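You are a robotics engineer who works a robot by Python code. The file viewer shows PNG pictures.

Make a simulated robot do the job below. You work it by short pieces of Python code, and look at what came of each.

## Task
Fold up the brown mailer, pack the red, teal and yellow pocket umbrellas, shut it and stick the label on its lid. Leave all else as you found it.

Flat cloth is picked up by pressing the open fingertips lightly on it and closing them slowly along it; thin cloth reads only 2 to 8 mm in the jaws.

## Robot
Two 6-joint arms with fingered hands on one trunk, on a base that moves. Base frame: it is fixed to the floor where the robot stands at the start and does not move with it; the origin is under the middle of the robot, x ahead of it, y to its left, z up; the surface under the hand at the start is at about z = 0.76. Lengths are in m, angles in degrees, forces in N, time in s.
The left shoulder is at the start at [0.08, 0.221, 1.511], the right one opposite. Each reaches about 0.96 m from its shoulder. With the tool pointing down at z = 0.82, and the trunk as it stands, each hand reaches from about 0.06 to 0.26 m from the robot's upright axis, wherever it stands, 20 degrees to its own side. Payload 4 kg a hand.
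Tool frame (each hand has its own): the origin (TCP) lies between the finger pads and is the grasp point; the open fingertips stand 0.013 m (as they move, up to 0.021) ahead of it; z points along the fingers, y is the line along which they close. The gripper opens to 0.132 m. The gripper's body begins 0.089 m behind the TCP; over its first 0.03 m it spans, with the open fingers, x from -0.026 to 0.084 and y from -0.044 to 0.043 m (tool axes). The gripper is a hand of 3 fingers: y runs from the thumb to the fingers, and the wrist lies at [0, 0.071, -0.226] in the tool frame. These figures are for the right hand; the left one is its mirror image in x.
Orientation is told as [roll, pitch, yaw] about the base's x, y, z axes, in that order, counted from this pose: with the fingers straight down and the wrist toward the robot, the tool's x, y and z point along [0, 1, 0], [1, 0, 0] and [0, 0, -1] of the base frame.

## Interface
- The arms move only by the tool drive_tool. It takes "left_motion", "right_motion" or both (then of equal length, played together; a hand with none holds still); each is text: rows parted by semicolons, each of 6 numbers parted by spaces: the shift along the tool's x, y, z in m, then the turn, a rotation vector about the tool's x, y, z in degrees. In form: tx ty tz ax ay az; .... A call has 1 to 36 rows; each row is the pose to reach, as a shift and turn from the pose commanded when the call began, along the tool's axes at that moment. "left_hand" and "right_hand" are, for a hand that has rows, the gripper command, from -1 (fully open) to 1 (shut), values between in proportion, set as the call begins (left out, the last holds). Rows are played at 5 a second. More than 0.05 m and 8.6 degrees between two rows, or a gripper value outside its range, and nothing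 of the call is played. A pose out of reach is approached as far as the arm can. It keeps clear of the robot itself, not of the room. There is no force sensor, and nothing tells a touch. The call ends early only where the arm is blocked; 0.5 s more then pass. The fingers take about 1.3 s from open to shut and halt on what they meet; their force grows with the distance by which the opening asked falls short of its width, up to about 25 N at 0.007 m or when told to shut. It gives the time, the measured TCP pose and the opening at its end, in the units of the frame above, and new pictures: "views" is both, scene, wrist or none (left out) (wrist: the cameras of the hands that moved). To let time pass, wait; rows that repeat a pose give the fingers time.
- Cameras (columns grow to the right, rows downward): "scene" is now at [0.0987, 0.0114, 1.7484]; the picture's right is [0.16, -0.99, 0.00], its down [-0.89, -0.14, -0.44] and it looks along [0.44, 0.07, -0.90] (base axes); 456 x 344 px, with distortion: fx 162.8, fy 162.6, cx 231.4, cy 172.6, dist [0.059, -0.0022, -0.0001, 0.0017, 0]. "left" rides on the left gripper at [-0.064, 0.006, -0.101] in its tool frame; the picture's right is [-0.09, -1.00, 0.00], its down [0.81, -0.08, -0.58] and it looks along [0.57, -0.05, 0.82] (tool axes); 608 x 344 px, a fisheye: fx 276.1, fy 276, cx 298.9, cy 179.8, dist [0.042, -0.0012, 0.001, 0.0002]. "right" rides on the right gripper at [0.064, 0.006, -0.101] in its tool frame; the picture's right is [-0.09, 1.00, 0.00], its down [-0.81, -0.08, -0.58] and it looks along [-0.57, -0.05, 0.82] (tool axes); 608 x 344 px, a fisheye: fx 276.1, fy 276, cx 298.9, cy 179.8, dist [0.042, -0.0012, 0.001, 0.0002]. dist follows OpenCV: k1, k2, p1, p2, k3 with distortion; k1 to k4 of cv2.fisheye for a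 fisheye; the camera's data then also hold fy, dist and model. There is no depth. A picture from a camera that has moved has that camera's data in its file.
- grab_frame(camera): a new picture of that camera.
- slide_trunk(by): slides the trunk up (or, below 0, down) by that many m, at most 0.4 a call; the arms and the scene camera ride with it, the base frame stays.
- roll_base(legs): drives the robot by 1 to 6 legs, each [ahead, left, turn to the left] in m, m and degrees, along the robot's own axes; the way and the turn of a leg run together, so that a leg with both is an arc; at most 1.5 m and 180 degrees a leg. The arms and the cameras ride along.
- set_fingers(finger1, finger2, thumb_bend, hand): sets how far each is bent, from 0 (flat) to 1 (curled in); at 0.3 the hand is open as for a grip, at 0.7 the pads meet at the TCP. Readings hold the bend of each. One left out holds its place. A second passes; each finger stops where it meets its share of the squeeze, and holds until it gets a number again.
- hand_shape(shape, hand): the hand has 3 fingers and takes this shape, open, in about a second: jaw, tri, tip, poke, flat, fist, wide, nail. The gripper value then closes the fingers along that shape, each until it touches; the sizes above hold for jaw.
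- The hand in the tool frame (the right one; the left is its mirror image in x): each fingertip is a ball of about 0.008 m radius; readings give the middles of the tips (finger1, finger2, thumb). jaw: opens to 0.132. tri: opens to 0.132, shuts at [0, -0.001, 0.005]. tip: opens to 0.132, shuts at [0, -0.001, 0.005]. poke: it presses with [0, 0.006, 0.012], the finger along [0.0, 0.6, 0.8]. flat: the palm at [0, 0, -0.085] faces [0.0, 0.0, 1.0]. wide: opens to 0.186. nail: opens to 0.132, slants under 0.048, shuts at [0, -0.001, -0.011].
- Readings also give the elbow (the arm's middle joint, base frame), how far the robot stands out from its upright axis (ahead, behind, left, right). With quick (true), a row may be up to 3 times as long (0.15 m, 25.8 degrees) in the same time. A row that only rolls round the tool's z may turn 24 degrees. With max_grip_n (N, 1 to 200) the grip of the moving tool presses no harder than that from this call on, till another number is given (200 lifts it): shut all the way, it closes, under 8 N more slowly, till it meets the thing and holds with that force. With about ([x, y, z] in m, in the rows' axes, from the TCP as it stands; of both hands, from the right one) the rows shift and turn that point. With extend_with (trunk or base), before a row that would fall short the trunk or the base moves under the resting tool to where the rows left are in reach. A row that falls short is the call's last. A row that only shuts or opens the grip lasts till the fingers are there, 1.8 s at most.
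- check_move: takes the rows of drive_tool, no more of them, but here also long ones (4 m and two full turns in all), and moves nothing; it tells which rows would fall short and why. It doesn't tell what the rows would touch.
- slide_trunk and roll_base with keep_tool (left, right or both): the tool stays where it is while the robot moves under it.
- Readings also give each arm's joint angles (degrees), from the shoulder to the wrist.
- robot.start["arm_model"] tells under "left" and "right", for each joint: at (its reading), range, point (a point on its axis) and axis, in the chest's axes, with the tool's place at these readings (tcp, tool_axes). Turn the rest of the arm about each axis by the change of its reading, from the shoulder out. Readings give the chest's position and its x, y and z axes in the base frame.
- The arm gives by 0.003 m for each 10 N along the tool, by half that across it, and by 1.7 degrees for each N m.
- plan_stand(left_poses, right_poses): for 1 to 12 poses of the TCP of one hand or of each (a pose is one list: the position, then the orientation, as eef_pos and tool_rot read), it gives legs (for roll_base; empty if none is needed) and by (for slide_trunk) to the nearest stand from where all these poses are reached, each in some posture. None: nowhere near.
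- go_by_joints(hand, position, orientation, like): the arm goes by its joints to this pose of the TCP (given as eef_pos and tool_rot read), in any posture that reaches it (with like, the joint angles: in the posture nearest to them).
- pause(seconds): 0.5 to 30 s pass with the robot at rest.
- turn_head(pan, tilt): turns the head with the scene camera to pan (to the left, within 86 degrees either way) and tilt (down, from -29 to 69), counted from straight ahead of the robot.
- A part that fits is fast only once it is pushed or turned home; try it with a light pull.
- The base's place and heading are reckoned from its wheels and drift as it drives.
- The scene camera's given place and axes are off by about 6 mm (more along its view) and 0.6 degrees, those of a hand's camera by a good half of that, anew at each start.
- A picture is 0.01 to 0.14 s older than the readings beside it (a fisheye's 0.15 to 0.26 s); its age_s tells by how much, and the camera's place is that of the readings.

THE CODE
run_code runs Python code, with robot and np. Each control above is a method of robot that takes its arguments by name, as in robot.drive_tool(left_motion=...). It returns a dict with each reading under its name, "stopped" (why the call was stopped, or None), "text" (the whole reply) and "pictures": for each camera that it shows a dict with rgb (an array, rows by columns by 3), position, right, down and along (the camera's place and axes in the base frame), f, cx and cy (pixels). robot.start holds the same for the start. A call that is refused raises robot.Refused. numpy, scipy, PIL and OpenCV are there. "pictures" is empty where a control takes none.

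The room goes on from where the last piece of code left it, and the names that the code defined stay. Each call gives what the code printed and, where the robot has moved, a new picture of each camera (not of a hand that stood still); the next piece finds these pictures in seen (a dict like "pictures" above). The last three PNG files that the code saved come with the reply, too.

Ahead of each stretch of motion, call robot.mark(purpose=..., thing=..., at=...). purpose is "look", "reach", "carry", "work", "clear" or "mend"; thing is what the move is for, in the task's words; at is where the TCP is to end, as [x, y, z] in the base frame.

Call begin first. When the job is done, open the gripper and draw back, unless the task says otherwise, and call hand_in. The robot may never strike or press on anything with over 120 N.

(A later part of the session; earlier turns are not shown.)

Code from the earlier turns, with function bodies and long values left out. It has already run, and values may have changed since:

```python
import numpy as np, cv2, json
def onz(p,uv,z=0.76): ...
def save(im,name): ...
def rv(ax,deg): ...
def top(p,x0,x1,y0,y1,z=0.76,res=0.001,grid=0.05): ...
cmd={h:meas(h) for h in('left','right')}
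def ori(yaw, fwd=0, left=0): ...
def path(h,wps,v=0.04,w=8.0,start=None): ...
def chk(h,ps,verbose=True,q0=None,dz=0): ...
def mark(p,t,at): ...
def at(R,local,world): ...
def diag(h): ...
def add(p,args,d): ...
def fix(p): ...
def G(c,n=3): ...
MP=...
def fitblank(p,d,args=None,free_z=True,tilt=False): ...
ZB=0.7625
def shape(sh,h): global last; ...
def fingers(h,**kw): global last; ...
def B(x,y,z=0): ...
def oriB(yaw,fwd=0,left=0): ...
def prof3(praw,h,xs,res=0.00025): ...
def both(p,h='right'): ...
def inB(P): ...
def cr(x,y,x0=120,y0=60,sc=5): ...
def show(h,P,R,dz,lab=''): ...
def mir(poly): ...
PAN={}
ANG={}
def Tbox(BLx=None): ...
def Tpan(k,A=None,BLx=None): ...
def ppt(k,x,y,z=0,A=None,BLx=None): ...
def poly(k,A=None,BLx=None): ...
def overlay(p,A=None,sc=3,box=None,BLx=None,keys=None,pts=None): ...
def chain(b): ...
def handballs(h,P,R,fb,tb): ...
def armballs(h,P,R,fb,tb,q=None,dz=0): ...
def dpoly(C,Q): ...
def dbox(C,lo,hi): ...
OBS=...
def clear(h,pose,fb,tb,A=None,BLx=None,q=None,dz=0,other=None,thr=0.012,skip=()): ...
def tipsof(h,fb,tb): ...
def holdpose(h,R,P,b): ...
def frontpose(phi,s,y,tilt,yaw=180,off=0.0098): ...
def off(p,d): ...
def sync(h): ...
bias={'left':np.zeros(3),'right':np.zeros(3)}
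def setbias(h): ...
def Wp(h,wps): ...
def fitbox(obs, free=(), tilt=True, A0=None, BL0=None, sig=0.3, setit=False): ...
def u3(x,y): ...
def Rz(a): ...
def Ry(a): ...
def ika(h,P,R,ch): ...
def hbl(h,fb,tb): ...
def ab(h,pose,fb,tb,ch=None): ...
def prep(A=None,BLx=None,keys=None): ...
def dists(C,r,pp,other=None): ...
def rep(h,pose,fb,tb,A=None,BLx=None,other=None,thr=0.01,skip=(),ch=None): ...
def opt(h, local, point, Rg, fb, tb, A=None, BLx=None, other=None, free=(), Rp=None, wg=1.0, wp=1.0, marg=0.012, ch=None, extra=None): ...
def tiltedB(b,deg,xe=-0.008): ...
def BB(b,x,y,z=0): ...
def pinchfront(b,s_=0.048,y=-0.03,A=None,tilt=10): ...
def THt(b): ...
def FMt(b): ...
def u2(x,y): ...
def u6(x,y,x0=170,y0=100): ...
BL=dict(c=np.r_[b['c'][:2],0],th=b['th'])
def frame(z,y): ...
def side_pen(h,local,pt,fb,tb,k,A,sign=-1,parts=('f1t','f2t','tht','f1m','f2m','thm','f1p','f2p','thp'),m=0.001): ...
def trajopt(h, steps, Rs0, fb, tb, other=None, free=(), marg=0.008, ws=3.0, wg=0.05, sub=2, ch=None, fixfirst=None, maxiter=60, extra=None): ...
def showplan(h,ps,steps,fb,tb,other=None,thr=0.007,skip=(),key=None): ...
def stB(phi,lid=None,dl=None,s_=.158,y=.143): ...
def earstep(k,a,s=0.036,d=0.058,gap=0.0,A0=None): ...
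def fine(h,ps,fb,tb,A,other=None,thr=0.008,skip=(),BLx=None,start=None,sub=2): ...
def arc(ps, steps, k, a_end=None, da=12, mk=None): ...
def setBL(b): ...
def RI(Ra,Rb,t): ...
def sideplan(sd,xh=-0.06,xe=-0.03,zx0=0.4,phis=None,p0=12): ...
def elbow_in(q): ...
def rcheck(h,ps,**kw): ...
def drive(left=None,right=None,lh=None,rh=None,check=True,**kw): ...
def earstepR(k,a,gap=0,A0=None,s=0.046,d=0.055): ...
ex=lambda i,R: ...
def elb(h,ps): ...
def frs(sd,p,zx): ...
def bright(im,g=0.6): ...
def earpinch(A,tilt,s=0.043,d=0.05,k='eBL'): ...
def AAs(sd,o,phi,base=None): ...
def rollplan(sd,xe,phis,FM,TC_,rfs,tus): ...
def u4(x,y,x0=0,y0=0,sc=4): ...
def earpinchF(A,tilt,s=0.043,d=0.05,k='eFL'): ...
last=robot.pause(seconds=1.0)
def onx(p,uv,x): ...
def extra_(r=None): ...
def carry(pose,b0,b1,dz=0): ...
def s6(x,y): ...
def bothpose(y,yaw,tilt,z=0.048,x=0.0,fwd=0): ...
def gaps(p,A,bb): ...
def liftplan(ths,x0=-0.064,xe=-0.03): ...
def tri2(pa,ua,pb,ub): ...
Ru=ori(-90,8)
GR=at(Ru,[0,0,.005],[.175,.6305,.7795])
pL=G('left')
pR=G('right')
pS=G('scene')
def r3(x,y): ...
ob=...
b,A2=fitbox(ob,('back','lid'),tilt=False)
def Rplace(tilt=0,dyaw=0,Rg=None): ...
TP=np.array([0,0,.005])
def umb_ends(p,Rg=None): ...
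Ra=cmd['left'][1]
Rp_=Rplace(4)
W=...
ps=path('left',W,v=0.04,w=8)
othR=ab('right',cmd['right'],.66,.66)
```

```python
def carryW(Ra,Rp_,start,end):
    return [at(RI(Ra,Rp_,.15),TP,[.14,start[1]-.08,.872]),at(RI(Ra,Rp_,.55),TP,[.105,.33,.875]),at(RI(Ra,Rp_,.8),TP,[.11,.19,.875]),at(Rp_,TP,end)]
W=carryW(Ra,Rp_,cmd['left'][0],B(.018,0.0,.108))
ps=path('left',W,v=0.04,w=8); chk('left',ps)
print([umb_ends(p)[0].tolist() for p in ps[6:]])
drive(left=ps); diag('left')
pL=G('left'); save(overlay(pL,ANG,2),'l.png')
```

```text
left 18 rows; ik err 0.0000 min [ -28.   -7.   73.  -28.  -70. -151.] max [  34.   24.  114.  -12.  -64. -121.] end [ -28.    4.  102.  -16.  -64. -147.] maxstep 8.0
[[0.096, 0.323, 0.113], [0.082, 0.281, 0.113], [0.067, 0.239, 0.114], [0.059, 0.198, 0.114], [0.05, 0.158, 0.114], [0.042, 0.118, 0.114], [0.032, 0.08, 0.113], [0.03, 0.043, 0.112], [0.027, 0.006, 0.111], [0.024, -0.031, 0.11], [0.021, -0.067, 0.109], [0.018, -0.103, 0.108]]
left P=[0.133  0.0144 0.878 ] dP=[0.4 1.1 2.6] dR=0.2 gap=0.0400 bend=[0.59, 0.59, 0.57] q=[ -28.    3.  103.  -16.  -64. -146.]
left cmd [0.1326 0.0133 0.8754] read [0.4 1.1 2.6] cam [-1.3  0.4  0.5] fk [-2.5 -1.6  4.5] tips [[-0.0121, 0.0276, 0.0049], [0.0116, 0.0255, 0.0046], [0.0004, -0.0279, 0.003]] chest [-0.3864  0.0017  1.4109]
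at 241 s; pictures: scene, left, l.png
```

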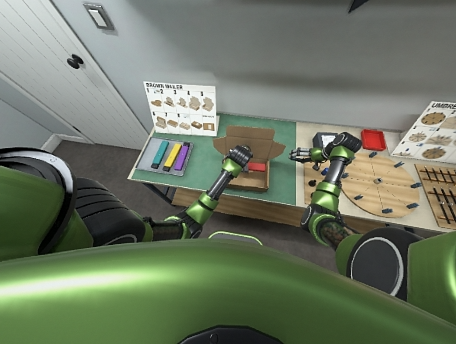

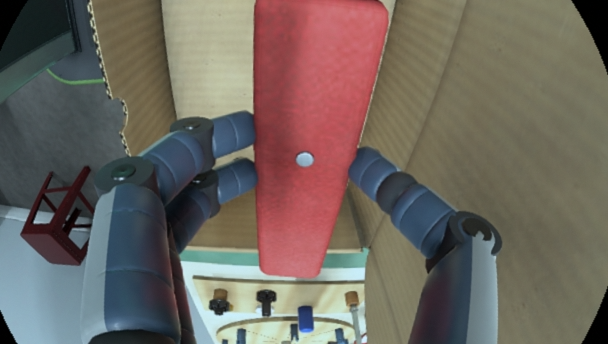

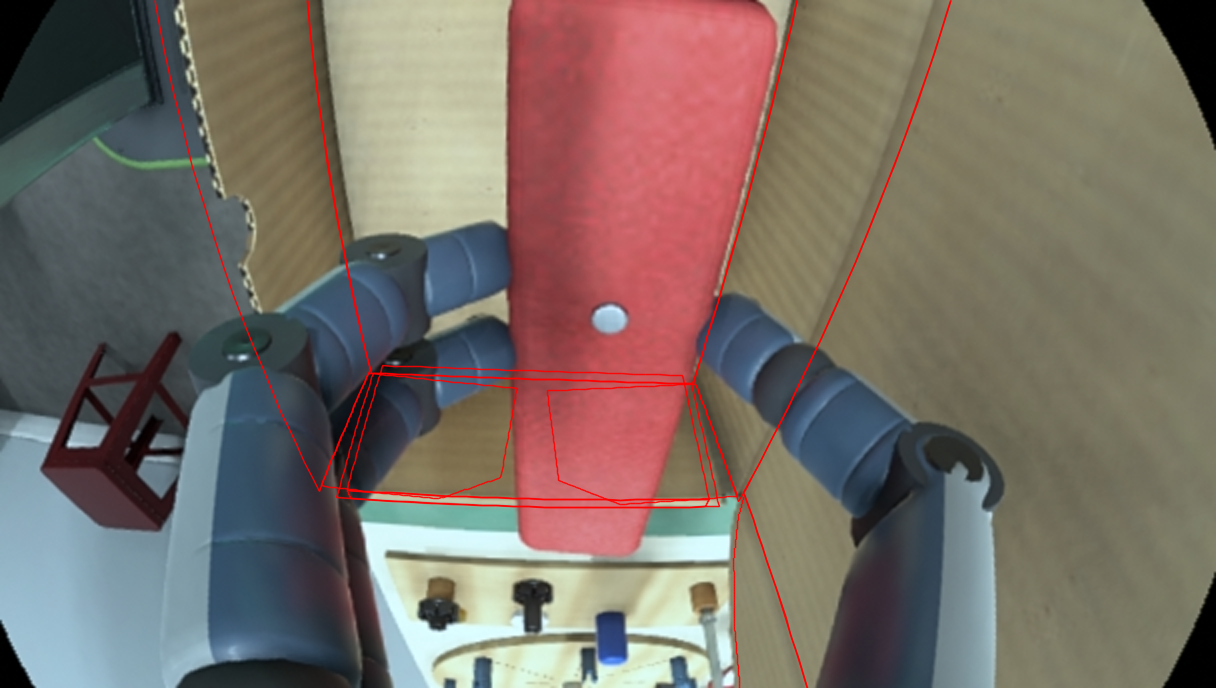

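```python
BL['c'][0]=0.1165; ANG['front']=86; bias['left']=np.array([-.0008,.0005,.001])
PL1=at(Rplace(12),TP,B(.033,.002,.0185))
W=[at(Rplace(12),TP,B(.028,.002,.06)),PL1+(0.011,)]
ps=path('left',Wp('left',W),v=0.02,w=4); fine('left',ps,.58,.58,ANG,othR,thr=0.008)
drive(left=ps); diag('left')
mark('clear','red umbrella',B(.02,0,.11))
drive(left=[off(cmd['left'],[-.001,0,0]),off(cmd['left'],[-.002,0,0]),off(cmd['left'],[-.002,0,0])],lh=0.22)
pL=G('left'); save(overlay(pL,ANG,2,keys=['base','front','back','iR']),'l.png')
```

```text
6 0.5 base:f1t=7 q=[-28, 1, 88, -26, -42, -136]
6 1.0 base:f1t=2 base:f2t=5 table:f1t=4 table:f2t=7 q=[-28, 2, 87, -27, -41, -136]
left P=[0.1491 0.0145 0.7893] dP=[-0.  -0.9  4.5] dR=0.2 gap=0.0407 bend=[0.59, 0.6, 0.57] q=[ -29.    2.   88.  -27.  -42. -135.]
left cmd [0.1492 0.0153 0.7848] read [-0.  -0.9  4.5] cam [ 0.2 -0.1  2.5] fk [-2.8 -1.2  5.5] tips [[-0.0117, 0.026, 0.0054], [0.0122, 0.0268, 0.0047], [0.0004, -0.0279, 0.003]] chest [-0.3886  0.0035  1.4104]
left P=[0.1473 0.0157 0.7861] dP=[0.1 0.4 1.3] dR=0.3 gap=0.0508 bend=[0.55, 0.55, 0.55] q=[ -29.    1.   88.  -27.  -42. -135.]
at 244 s; pictures: scene, left, l.png
```

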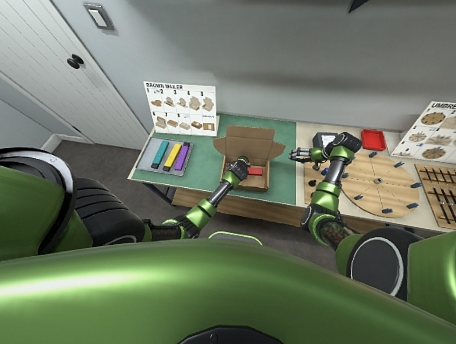

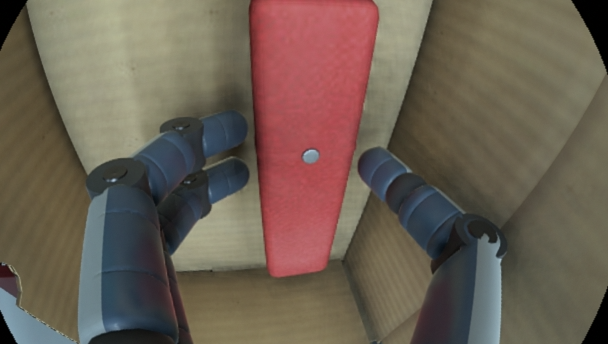

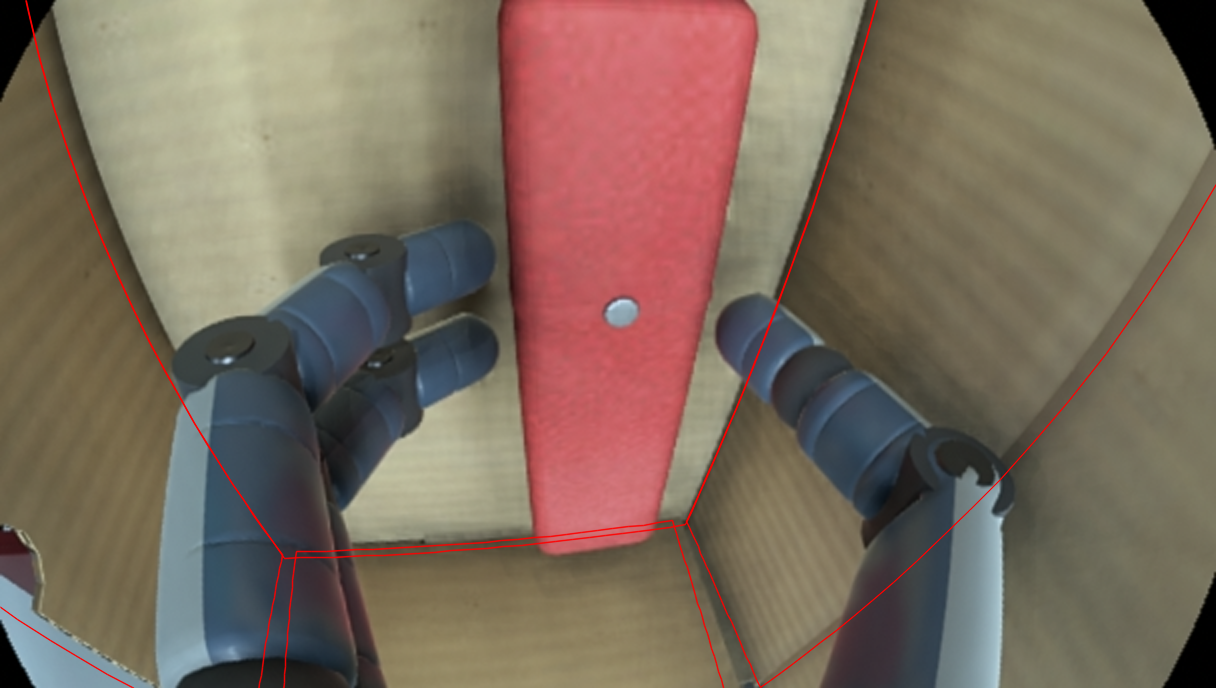

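```python
ps=G('scene'); pl=G('left'); pr=G('right')
save(cv2.resize(bright(ps['rgb'],.8),None,fx=3,fy=3,interpolation=cv2.INTER_CUBIC),'a.png')
save(cv2.resize(bright(pl['rgb'],.8),None,fx=2,fy=2,interpolation=cv2.INTER_CUBIC),'b.png')
save(cv2.resize(bright(pr['rgb'],.8),None,fx=2,fy=2,interpolation=cv2.INTER_CUBIC),'c.png')
print(MP); print(PAN)
```

```text
{'sBLr': (0.062, 0.1244), 'sBLf': (0.0277, 0.1244), 'sFLr': (-0.0277, 0.1244), 'sFLf': (-0.062, 0.1244), 'slitBL': (0.086, 0.128), 'slitFL': (-0.086, 0.128), 'dL0': (0.164, 0.1205), 'dLf': (0.2355, 0.1885), 'dLr': (0.2974, 0.1875), 'iLr': (0.0785, 0.291), 'iLf': (-0.0785, 0.291), 'tL': (0.3283, 0.118), 'eBLc': (0.1435, 0.207), 'eFLc': (-0.1435, 0.207), 'eBLo': (0.089, 0.207), 'sBRr': (0.062, -0.1244), 'sBRf': (0.0277, -0.1244), 'sFRr': (-0.0277, -0.1244), 'sFRf': (-0.062, -0.1244), 'slitBR': (0.086, -0.128), 'slitFR': (-0.086, -0.128), 'dR0': (0.164, -0.1205), 'dRf': (0.2355, -0.1885), 'dRr': (0.2974, -0.1875), 'iRr': (0.0785, -0.291), 'iRf': (-0.0785, -0.291), 'tR': (0.3283, -0.118), 'eBRc': (0.1435, -0.207), 'eFRc': (-0.1435, -0.207), 'eBRo': (0.089, -0.207), 'notch': (-0.1517, 0)}
{'base': (None, None, None, [(-0.086, -0.131), (0.086, -0.131), (0.086, 0.131), (-0.086, 0.131)]), 'front': ('base', (-0.086, 0), (0, 1, 0), [(-0.086, -0.128), (-0.086, 0.128), (-0.163, 0.128), (-0.163, -0.128)]), 'back': ('base', (0.086, 0), (0, -1, 0), [(0.086, -0.128), (0.086, 0.128), (0.163, 0.128), (0.163, -0.128)]), 'lid': ('back', (0.163, 0), (0, -1, 0), [(0.163, -0.1205), (0.163, 0.1205), (0.329, 0.1205), (0.329, -0.1205)]), 'tuck': ('lid', (0.329, 0), (0, -1, 0), [(0.329, -0.117), (0.329, 0.117), (0.388, 0.116), (0.4, 0.103), (0.4, -0.103), (0.388, -0.116)]), 'eBL': ('back', (0, 0.128), (1, 0, 0), [(0.089, 0.128), (0.089, 0.207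), (0.1435, 0.207), (0.158, 0.182), (0.16, 0.128)]), 'eFL': ('front', (0, 0.128), (1, 0, 0), [(-0.089, 0.128), (-0.089, 0.207), (-0.1435, 0.207), (-0.158, 0.182), (-0.16, 0.128)]), 'oL': ('base', (0, 0.131), (1, 0, 0), [(-0.085, 0.131), (0.085, 0.131), (0.085, 0.208), (-0.085, 0.208)]), 'sL': ('oL', (0, 0.208), (1, 0, 0), [(-0.0785, 0.208), (0.0785, 0.208), (0.0785, 0.2145), (-0.0785, 0.2145)]), 'iL': ('sL', (0, 0.2145), (1, 0, 0), [(-0.0785, 0.2145), (0.0785, 0.2145), (0.0785, 0.291), (-0.0785, 0.291)]), 'dL': ('lid', (0, 0.1205), (1, 0, 0), [(0.164, 0.1205), (0.168, 0.134), (0.18, 0.152), (0.205, 0.173), (0.2355, 0.188), (0.2974, 0.1875), (0.321, 0.1205)]), 'eBR': ('back', (0, -0.128), (-1, 0, 0), [(0.089, -0.128), (0.089, -0.207), (0.1435, -0.207), (0.158, -0.182), (0.16, -0.128)]), 'eFR': ('front', (0, -0.128), (-1, 0, 0), [(-0.089, -0.128), (-0.089, -0.207), (-0.1435, -0.207), (-0.158, -0.182), (-0.16, -0.128)]), 'oR': ('base', (0, -0.131), (-1, 0, 0), [(-0.085, -0.131), (0.085, -0.131), (0.085, -0.208), (-0.085, -0.208)]), 'sR': ('oR', (0, -0.208), (-1, 0, 0), [(-0.0785, -0.208), (0.0785, -0.208), (0.0785, -0.2145), (-0.0785, -0.2145)]), 'iR': ('sR', (0, -0.2145), (-1, 0, 0), [(-0.0785, -0.2145), (0.0785, -0.2145), (0.0785, -0.291), (-0.0785, -0.291)]), 'dR': ('lid', (0, -0.1205), (-1, 0, 0), [(0.164, -0.1205), (0.168, -0.134), (0.18, -0.152), (0.205, -0.173), (0.2355, -0.188), (0.2974, -0.1875), (0.321, -0.1205)])}
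at 244 s; pictures: a.png, b.png, c.png
```

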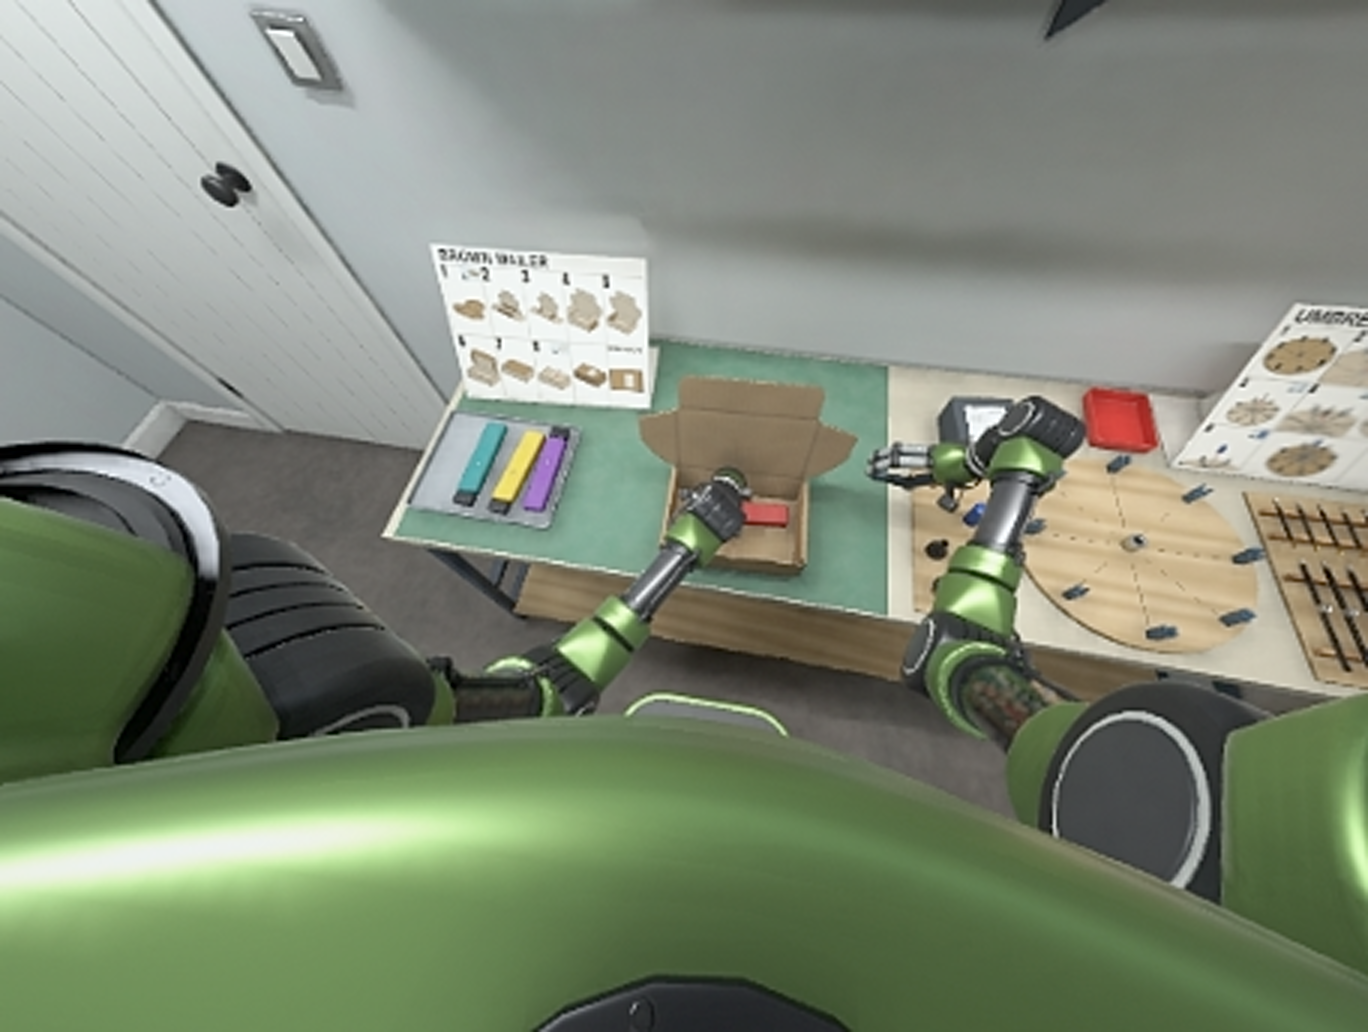

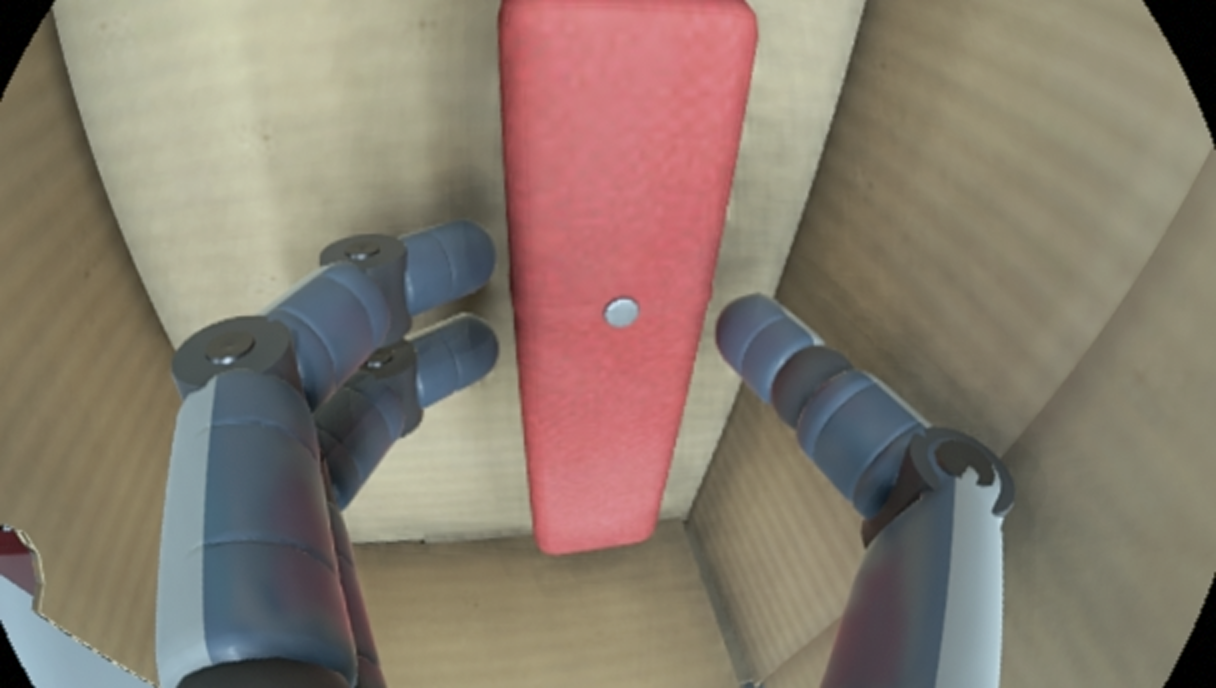

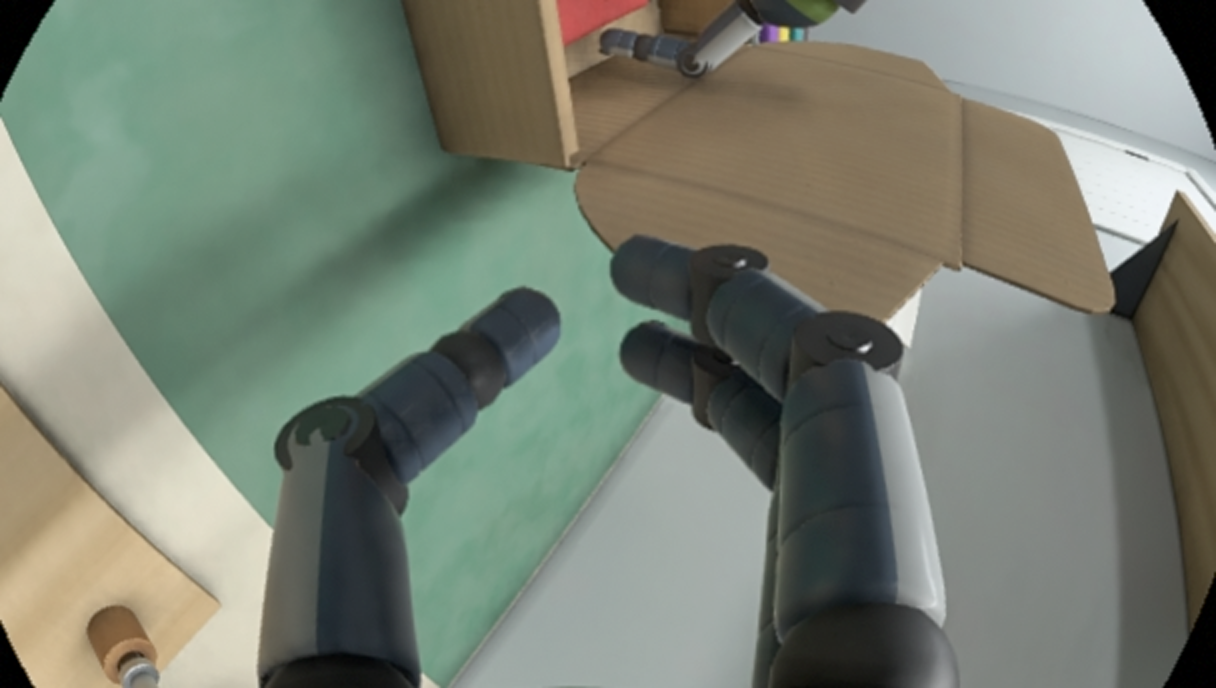

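```python
c0=cmd['left']; Rp=c0[1]
wps=[(c0[0]+np.array([-.003,0,.03]),Rp),(c0[0]+np.array([-.02,0.005,.085]),RI(Rp,Rplace(4),.6)),
     at(RI(Ru,Rplace(4),.8),TP,[.11,.19,.88]),at(RI(Ru,Rplace(4),.55),TP,[.11,.33,.88]),at(RI(Ru,Rplace(4),.15),TP,[.15,.50,.865]),at(Ru,TP,[.173,.5635,.825])]
ps_=path('left',wps,v=.045,w=8.2)
print(len(ps_)); chk('left',ps_); elb('left',ps_)
fine('left',ps_,.544,.544,ANG)
rcheck('left',ps_);
```

```text
18
left 18 rows; ik err 0.0000 min [ -29.   -6.   68.  -33.  -71. -152.] max [  30.   24.  114.  -12.  -46. -111.] end [  30.   24.   68.  -33.  -66. -111.] maxstep 12.0
[(0.114, 0.199), (0.113, 0.2), (0.115, 0.199), (0.101, 0.209), (0.089, 0.216), (0.08, 0.219), (0.075, 0.22), (0.074, 0.22), (0.077, 0.22), (0.082, 0.221), (0.09, 0.223), (0.107, 0.229), (0.126, 0.237), (0.145, 0.247), (0.166, 0.26), (0.187, 0.275), (0.211, 0.292), (0.237, 0.312)]
17 1.0 tray:f1t=0 tray:f2t=4 tray:tht=2 q=[30, 24, 68, -33, -67, -111]
check: ['every row is in reach', 'left fingertips at the last pose, as now bent (base frame): [[0.925, 0.509, 0.823], [0.946, 0.498, 0.827], [0.965, 0.564, 0.826]]']
at 244 s; pictures: scene
```

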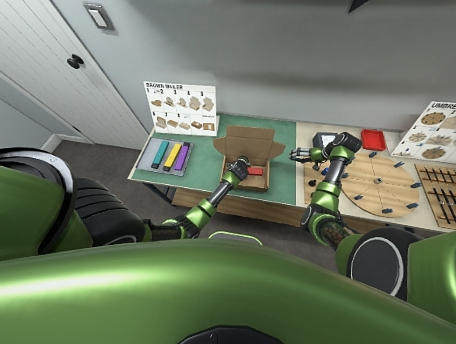

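```python
mark('reach','teal pocket umbrella',[.173,.5635,.785])
drive(ps_)
setbias('left')
pl=G('left'); ps=G('scene')
save(cv2.resize(bright(pl['rgb'],.8),None,fx=2,fy=2,interpolation=cv2.INTER_CUBIC),'a.png')
save(top(pl,0.04,0.32,0.38,0.66,z=.787,res=.0004,grid=.02),'b.png')
save(overlay(ps,sc=6,box=(180,100,320,220)),'c.png')
```

```text
left P=[0.1705 0.5633 0.8294] dP=[-1.8 -0.2 -0.6] dR=0.1 gap=0.0510 bend=[0.55, 0.55, 0.54] q=[  30.   22.   70.  -33.  -67. -112.]
bias left [-1.6 -0.4 -3.1]
at 249 s; pictures: scene, left, a.png, b.png, c.png
```

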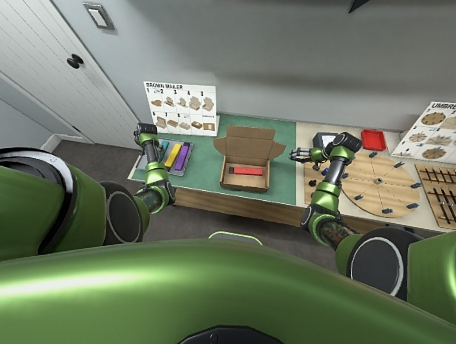

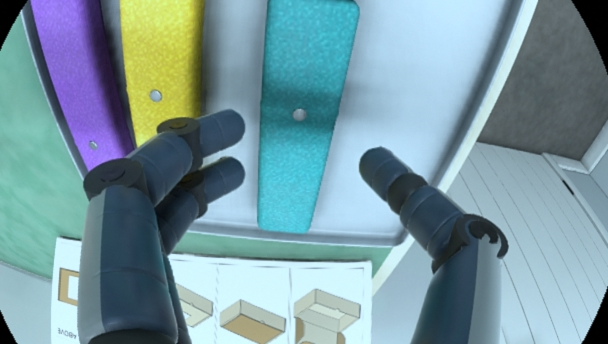

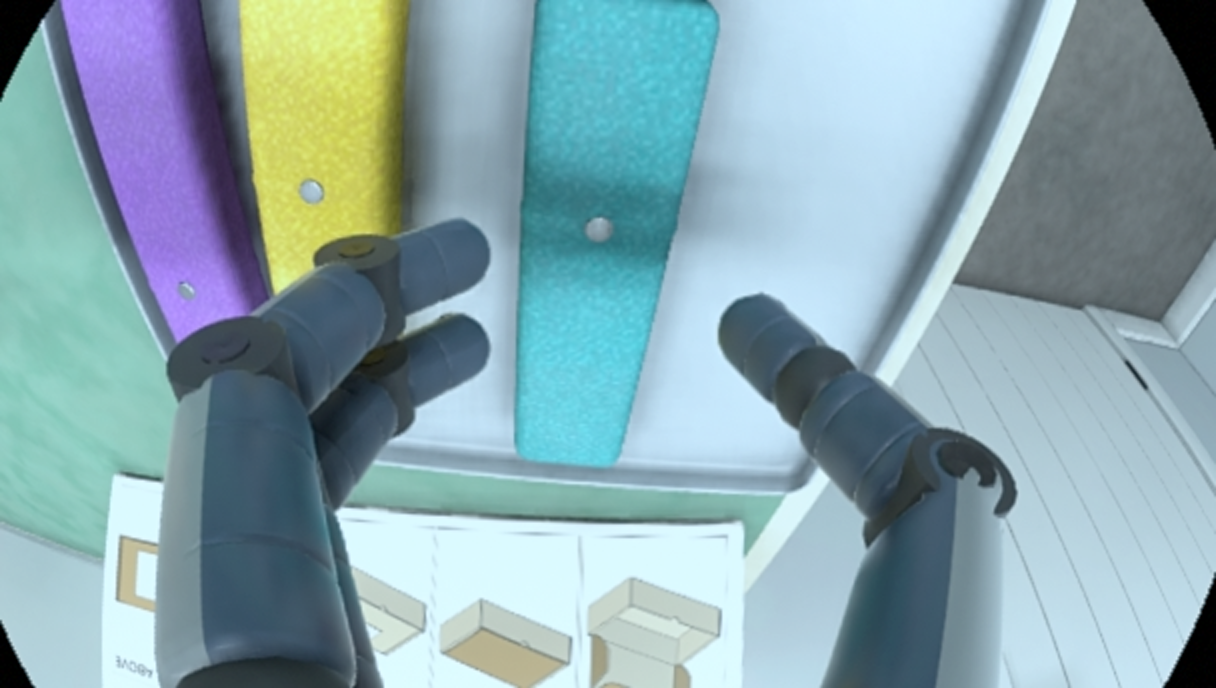

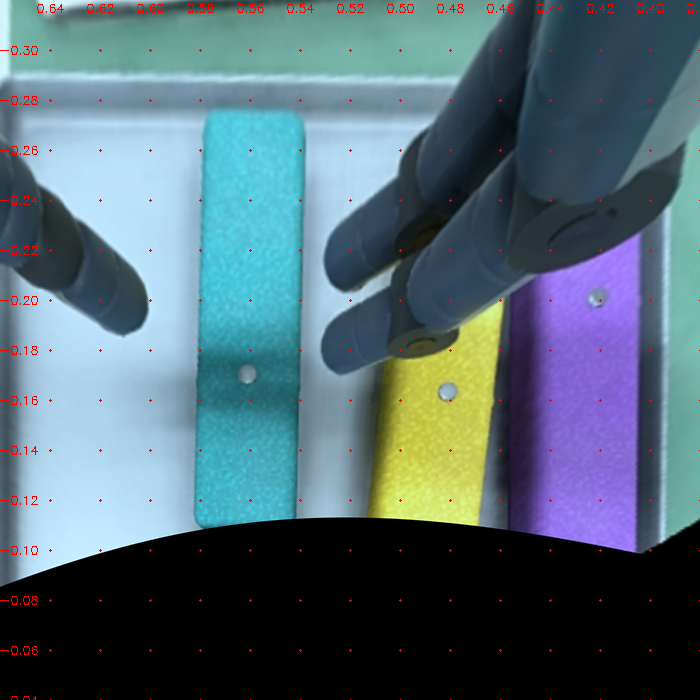

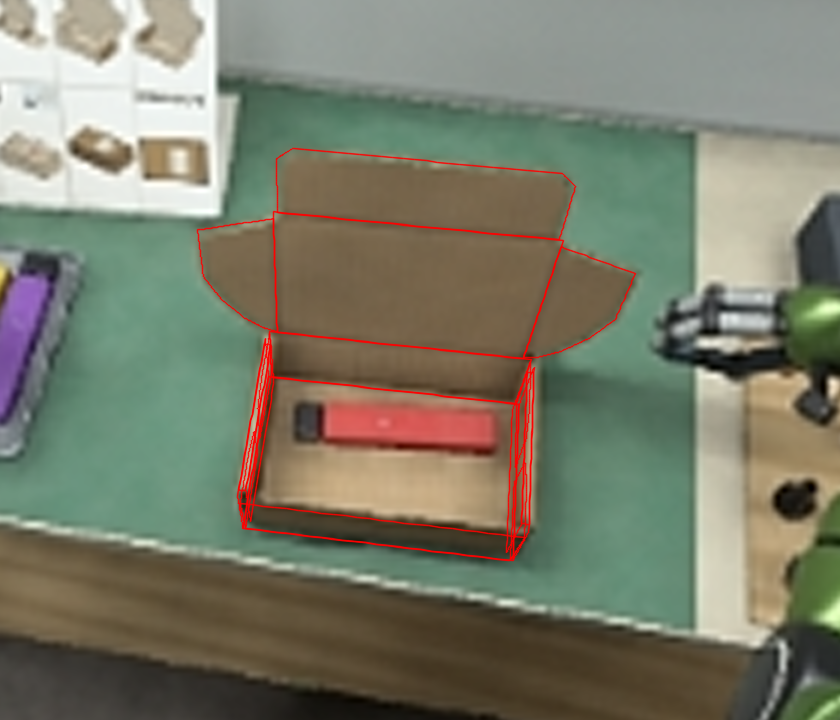

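```python
print('red top corners', inB(onz(ps,np.array([[180+295/6,100+402/6],[180+497/6,100+413/6],[180+295/6,100+432/6],[180+495/6,100+446/6]])-.42,ZB+.003+.0235)).round(3))
g=at(Ru,TP,[.174,.5617,.7805])
drive(path('left',[g],v=.023))
mark('carry','teal pocket umbrella',B(-.024,0,.02))
drive([cmd['left']],lh=1.0)
drive(path('left',[off(cmd['left'],[0,0,.06])],v=.03))
pl=G('left'); ps=G('scene')
save(cv2.resize(bright(pl['rgb'],.8),None,fx=2,fy=2,interpolation=cv2.INTER_CUBIC),'a.png')
save(cv2.resize(ps['rgb'][110:200,120:230],None,fx=8,fy=8,interpolation=cv2.INTER_CUBIC),'b.png')
```

```text
red top corners [[ 0.045  0.096  0.026]
 [ 0.058 -0.106  0.026]
 [ 0.011  0.092  0.026]
 [ 0.021 -0.105  0.026]]
left P=[0.1719 0.5598 0.7852] dP=[-1.4 -1.9 -0.3] dR=0.3 gap=0.0510 bend=[0.55, 0.55, 0.54] q=[  30.   24.   61.  -35.  -60. -106.]
left P=[0.1712 0.5606 0.7845] dP=[-2.1 -1.1 -1. ] dR=0.3 gap=0.0405 bend=[0.58, 0.58, 0.58] q=[  30.   24.   61.  -35.  -60. -106.]
left P=[0.1732 0.5587 0.8438] dP=[-0.1 -3.  -1.7] dR=0.3 gap=0.0404 bend=[0.58, 0.58, 0.58] q=[  29.   22.   73.  -32.  -69. -113.]
at 252 s; pictures: scene, left, a.png, b.png
```

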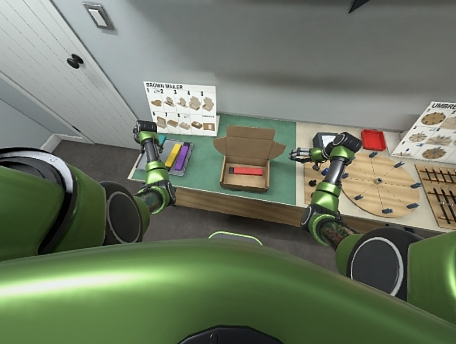

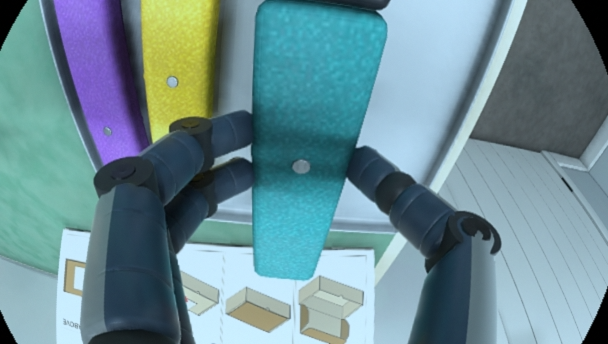

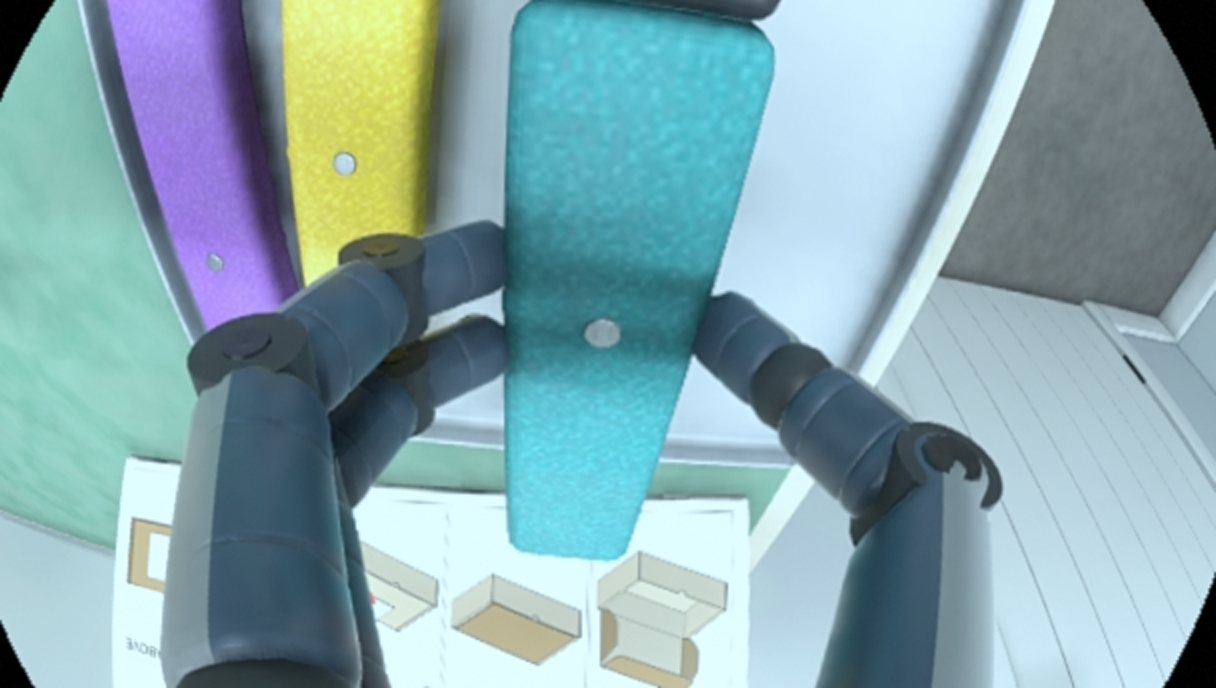

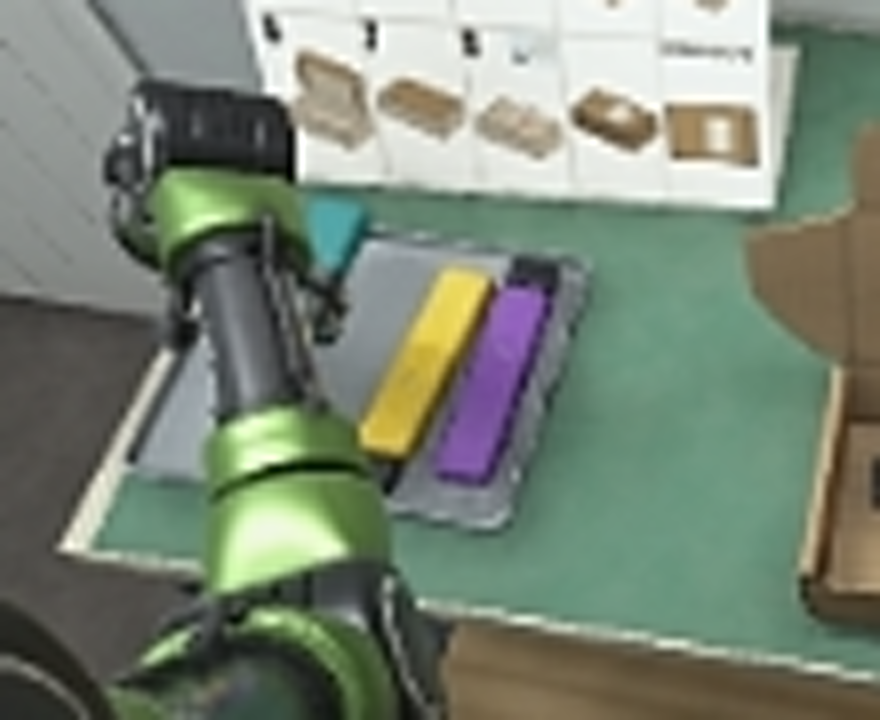

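```python
print(OBS)
def umbd(pose,fb,tb,c,yaw):
    n,C,r,q,over=ab('left',pose,fb,tb)
    Q=np.array([inB(x) for x in C])-c; Q=Q@rv([0,0,1],yaw)
    h=np.array([.0205,.1,.01175])-.005
    d=np.linalg.norm(np.maximum(np.abs(Q)-h,0),axis=1)-.005-r
    i=d.argmin(); return n[i],round(d[i]*1000,1)
for x in(-.022,-.026,-.030):
  for tl in(-4,0,4,8):
    for z in (.021,.025):
        p=at(Rplace(tl),TP,B(x,0,z)); print(x,tl,z,umbd(p,.55,.55,np.array([.034,-.005,.0145]),3),rep('left',p,.55,.55,thr=.006,skip=('base',)))
```

```text
{'shaft': ([0.272, -0.376, 0.76], [0.286, -0.362, 0.95]), 'board': ([0, -0.49, 0.76], [0.335, -0.332, 0.774]), 'parts': ([0.02, -0.47, 0.76], [0.3, -0.355, 0.835]), 'disp': ([0.33, -0.52, 0.76], [0.5, -0.385, 0.87]), 'tray': ([0.06, 0.37, 0.76], [0.315, 0.665, 0.815]), 'table': ([-0.008, -1.5, 0.725], [0.6, 0.68, 0.7605]), 'wall': ([0.6, -2, 0], [0.7, 2, 2]), 'shelf': ([0.33, -2, 1.38], [0.6, 0.7, 1.5])}
-0.022 -4 0.021 (np.str_('tht'), np.float64(-8.8))  q=[-28, 3, 90, -14, -58, -144]
-0.022 -4 0.025 (np.str_('tht'), np.float64(-6.3))  q=[-28, 3, 91, -13, -59, -144]
-0.022 0 0.021 (np.str_('tht'), np.float64(-7.3)) front:f1p=5 front:f2p=6 q=[-29, 0, 92, -17, -55, -141]
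-0.022 0 0.025 (np.str_('tht'), np.float64(-4.8)) front:f1p=6 front:f2p=6 q=[-29, 0, 93, -17, -56, -142]
-0.022 4 0.021 (np.str_('tht'), np.float64(-5.4)) front:f1m=5 front:f1p=2 front:f2m=5 front:f2p=2 q=[-31, -2, 93, -21, -51, -138]
-0.022 4 0.025 (np.str_('tht'), np.float64(-3.5)) front:f1m=5 front:f1p=2 front:f2m=5 front:f2p=2 q=[-31, -2, 94, -21, -52, -139]
-0.022 8 0.021 (np.str_('tht'), np.float64(-4.3)) front:f1m=2 front:f1p=-1 front:f2m=2 front:f2p=-1 q=[-32, -3, 94, -26, -48, -135]
-0.022 8 0.025 (np.str_('tht'), np.float64(-1.7)) front:f1m=3 front:f1p=-1 front:f2m=2 front:f2p=-1 q=[-32, -4, 95, -25, -48, -135]
-0.026 -4 0.021 (np.str_('tht'), np.float64(-5.9)) front:f1p=5 front:f2p=6 q=[-29, 2, 91, -14, -59, -143]
-0.026 -4 0.025 (np.str_('tht'), np.float64(-3.4)) front:f1p=5 front:f2p=6 q=[-29, 2, 92, -14, -59, -144]
-0.026 0 0.021 (np.str_('tht'), np.float64(-3.9)) front:f1m=4 front:f1p=1 front:f2m=4 front:f2p=2 q=[-30, 0, 93, -17, -55, -141]
-0.026 0 0.025 (np.str_('tht'), np.float64(-1.6)) front:f1m=4 front:f1p=2 front:f2m=4 front:f2p=2 q=[-30, 0, 93, -17, -56, -141]
-0.026 4 0.021 (np.str_('tht'), np.float64(-2.3)) front:f1m=1 front:f1p=-2 front:f2m=1 front:f2p=-2 q=[-31, -2, 94, -21, -52, -138]
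-0.026 4 0.025 (np.str_('tht'), np.float64(-0.1)) front:f1m=1 front:f1p=-2 front:f2m=1 front:f2p=-2 q=[-31, -2, 95, -21, -52, -138]
-0.026 8 0.021 (np.str_('tht'), np.float64(-0.6)) front:f1m=-2 front:f1p=-5 front:f2m=-2 front:f2p=-5 q=[-32, -4, 95, -26, -48, -134]
-0.026 8 0.025 (np.str_('tht'), np.float64(1.3)) front:f1m=-1 front:f1p=-5 front:f2m=-2 front:f2p=-5 q=[-32, -4, 96, -26, -49, -134]
-0.03 -4 0.021 (np.str_('tht'), np.float64(-2.9)) front:f1m=3 front:f1p=1 front:f2m=3 front:f2p=2 q=[-29, 1, 92, -14, -59, -143]
-0.03 -4 0.025 (np.str_('tht'), np.float64(-0.3)) front:f1m=3 front:f1p=1 front:f2m=4 front:f2p=2 q=[-29, 1, 92, -14, -59, -143]
-0.03 0 0.021 (np.str_('tht'), np.float64(-0.8)) front:f1m=0 front:f1p=-3 front:f2m=0 front:f2p=-2 q=[-30, -1, 93, -17, -55, -141]
-0.03 0 0.025 (np.str_('tht'), np.float64(1.5)) front:f1m=0 front:f1p=-2 front:f2m=0 front:f2p=-2 q=[-30, -1, 94, -17, -56, -141]
-0.03 4 0.021 (np.str_('tht'), np.float64(1.1)) front:f1m=-3 front:f1p=-6 front:f2m=-3 front:f2p=-6 q=[-31, -3, 94, -21, -52, -138]
-0.03 4 0.025 (np.str_('tht'), np.float64(3.3)) front:f1m=-3 front:f1p=-6 front:f2m=-3 front:f2p=-6 q=[-31, -3, 95, -21, -52, -138]
-0.03 8 0.021 (np.str_('tht'), np.float64(2.8)) front:f1m=-6 front:f1p=-9 front:f2m=-6 front:f2p=-9 q=[-33, -4, 95, -26, -48, -134]
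-0.03 8 0.025 (np.str_('tht'), np.float64(4.7)) front:f1m=-5 front:f1p=-9 front:f2m=-6 front:f2p=-9 q=[-33, -5, 96, -26, -49, -134]
at 252 s; pictures: none, as the robot has not moved
```

```python
Rp_=Rplace(0,1)
wps=[at(RI(Ru,Rp_,.15),TP,[.145,.485,.872]),at(RI(Ru,Rp_,.55),TP,[.105,.33,.877]),at(RI(Ru,Rp_,.8),TP,[.095,.19,.877]),at(Rp_,TP,B(-.022,0,.106))]
ps_=path('left',wps,v=.04,w=8)
print(len(ps_)); chk('left',ps_); elb('left',ps_)
fine('left',ps_,.58,.58,ANG)
for p in ps_[6:]: print(umb_ends(p))
```

```text
17
left 17 rows; ik err 0.0000 min [ -30.   -6.   79.  -31.  -74. -151.] max [  28.   19.  115.  -11.  -69. -117.] end [ -30.    1.  105.  -16.  -69. -144.] maxstep 7.0
[(0.217, 0.295), (0.199, 0.281), (0.182, 0.269), (0.163, 0.256), (0.144, 0.245), (0.127, 0.236), (0.11, 0.229), (0.095, 0.224), (0.085, 0.221), (0.079, 0.22), (0.075, 0.22), (0.074, 0.22), (0.078, 0.22), (0.085, 0.217), (0.094, 0.213), (0.105, 0.206), (0.117, 0.197)]
16 1.0  q=[-30, 1, 105, -16, -69, -144]
(array([0.084, 0.279, 0.114]), array([-0.065,  0.417,  0.114]))
(array([0.066, 0.239, 0.115]), array([-0.065,  0.395,  0.115]))
(array([0.055, 0.199, 0.115]), array([-0.061,  0.366,  0.115]))
(array([0.043, 0.159, 0.115]), array([-0.057,  0.336,  0.115]))
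(array([0.03 , 0.119, 0.115]), array([-0.052,  0.305,  0.115]))
(array([0.017, 0.081, 0.115]), array([-0.047,  0.274,  0.115]))
(array([0.01 , 0.043, 0.113]), array([-0.042,  0.24 ,  0.113]))
(array([0.002, 0.006, 0.111]), array([-0.038,  0.205,  0.111]))
(array([-0.005, -0.031,  0.109]), array([-0.033,  0.17 ,  0.109]))
(array([-0.013, -0.067,  0.108]), array([-0.028,  0.135,  0.108]))
(array([-0.02 , -0.103,  0.106]), array([-0.024,  0.1  ,  0.106]))
at 252 s; pictures: none, as the robot has not moved
```

```python
drive(ps_); setbias('left')
pl=G('left'); ps=G('scene'); pr=G('right')
save(overlay(pl,sc=2),'a.png'); save(overlay(ps,sc=6,box=(180,100,320,220)),'b.png'); save(cv2.resize(bright(pr['rgb'],.8),None,fx=2,fy=2,interpolation=cv2.INTER_CUBIC),'c.png')
```

```text
left P=[0.0936 0.0106 0.8724] dP=[-0.8 -1.3 -1.1] dR=0.3 gap=0.0403 bend=[0.58, 0.58, 0.58] q=[ -30.    1.  106.  -16.  -69. -144.]
bias left [-1.4 -1.3 -1.6]
at 256 s; pictures: scene, left, a.png, b.png, c.png
```

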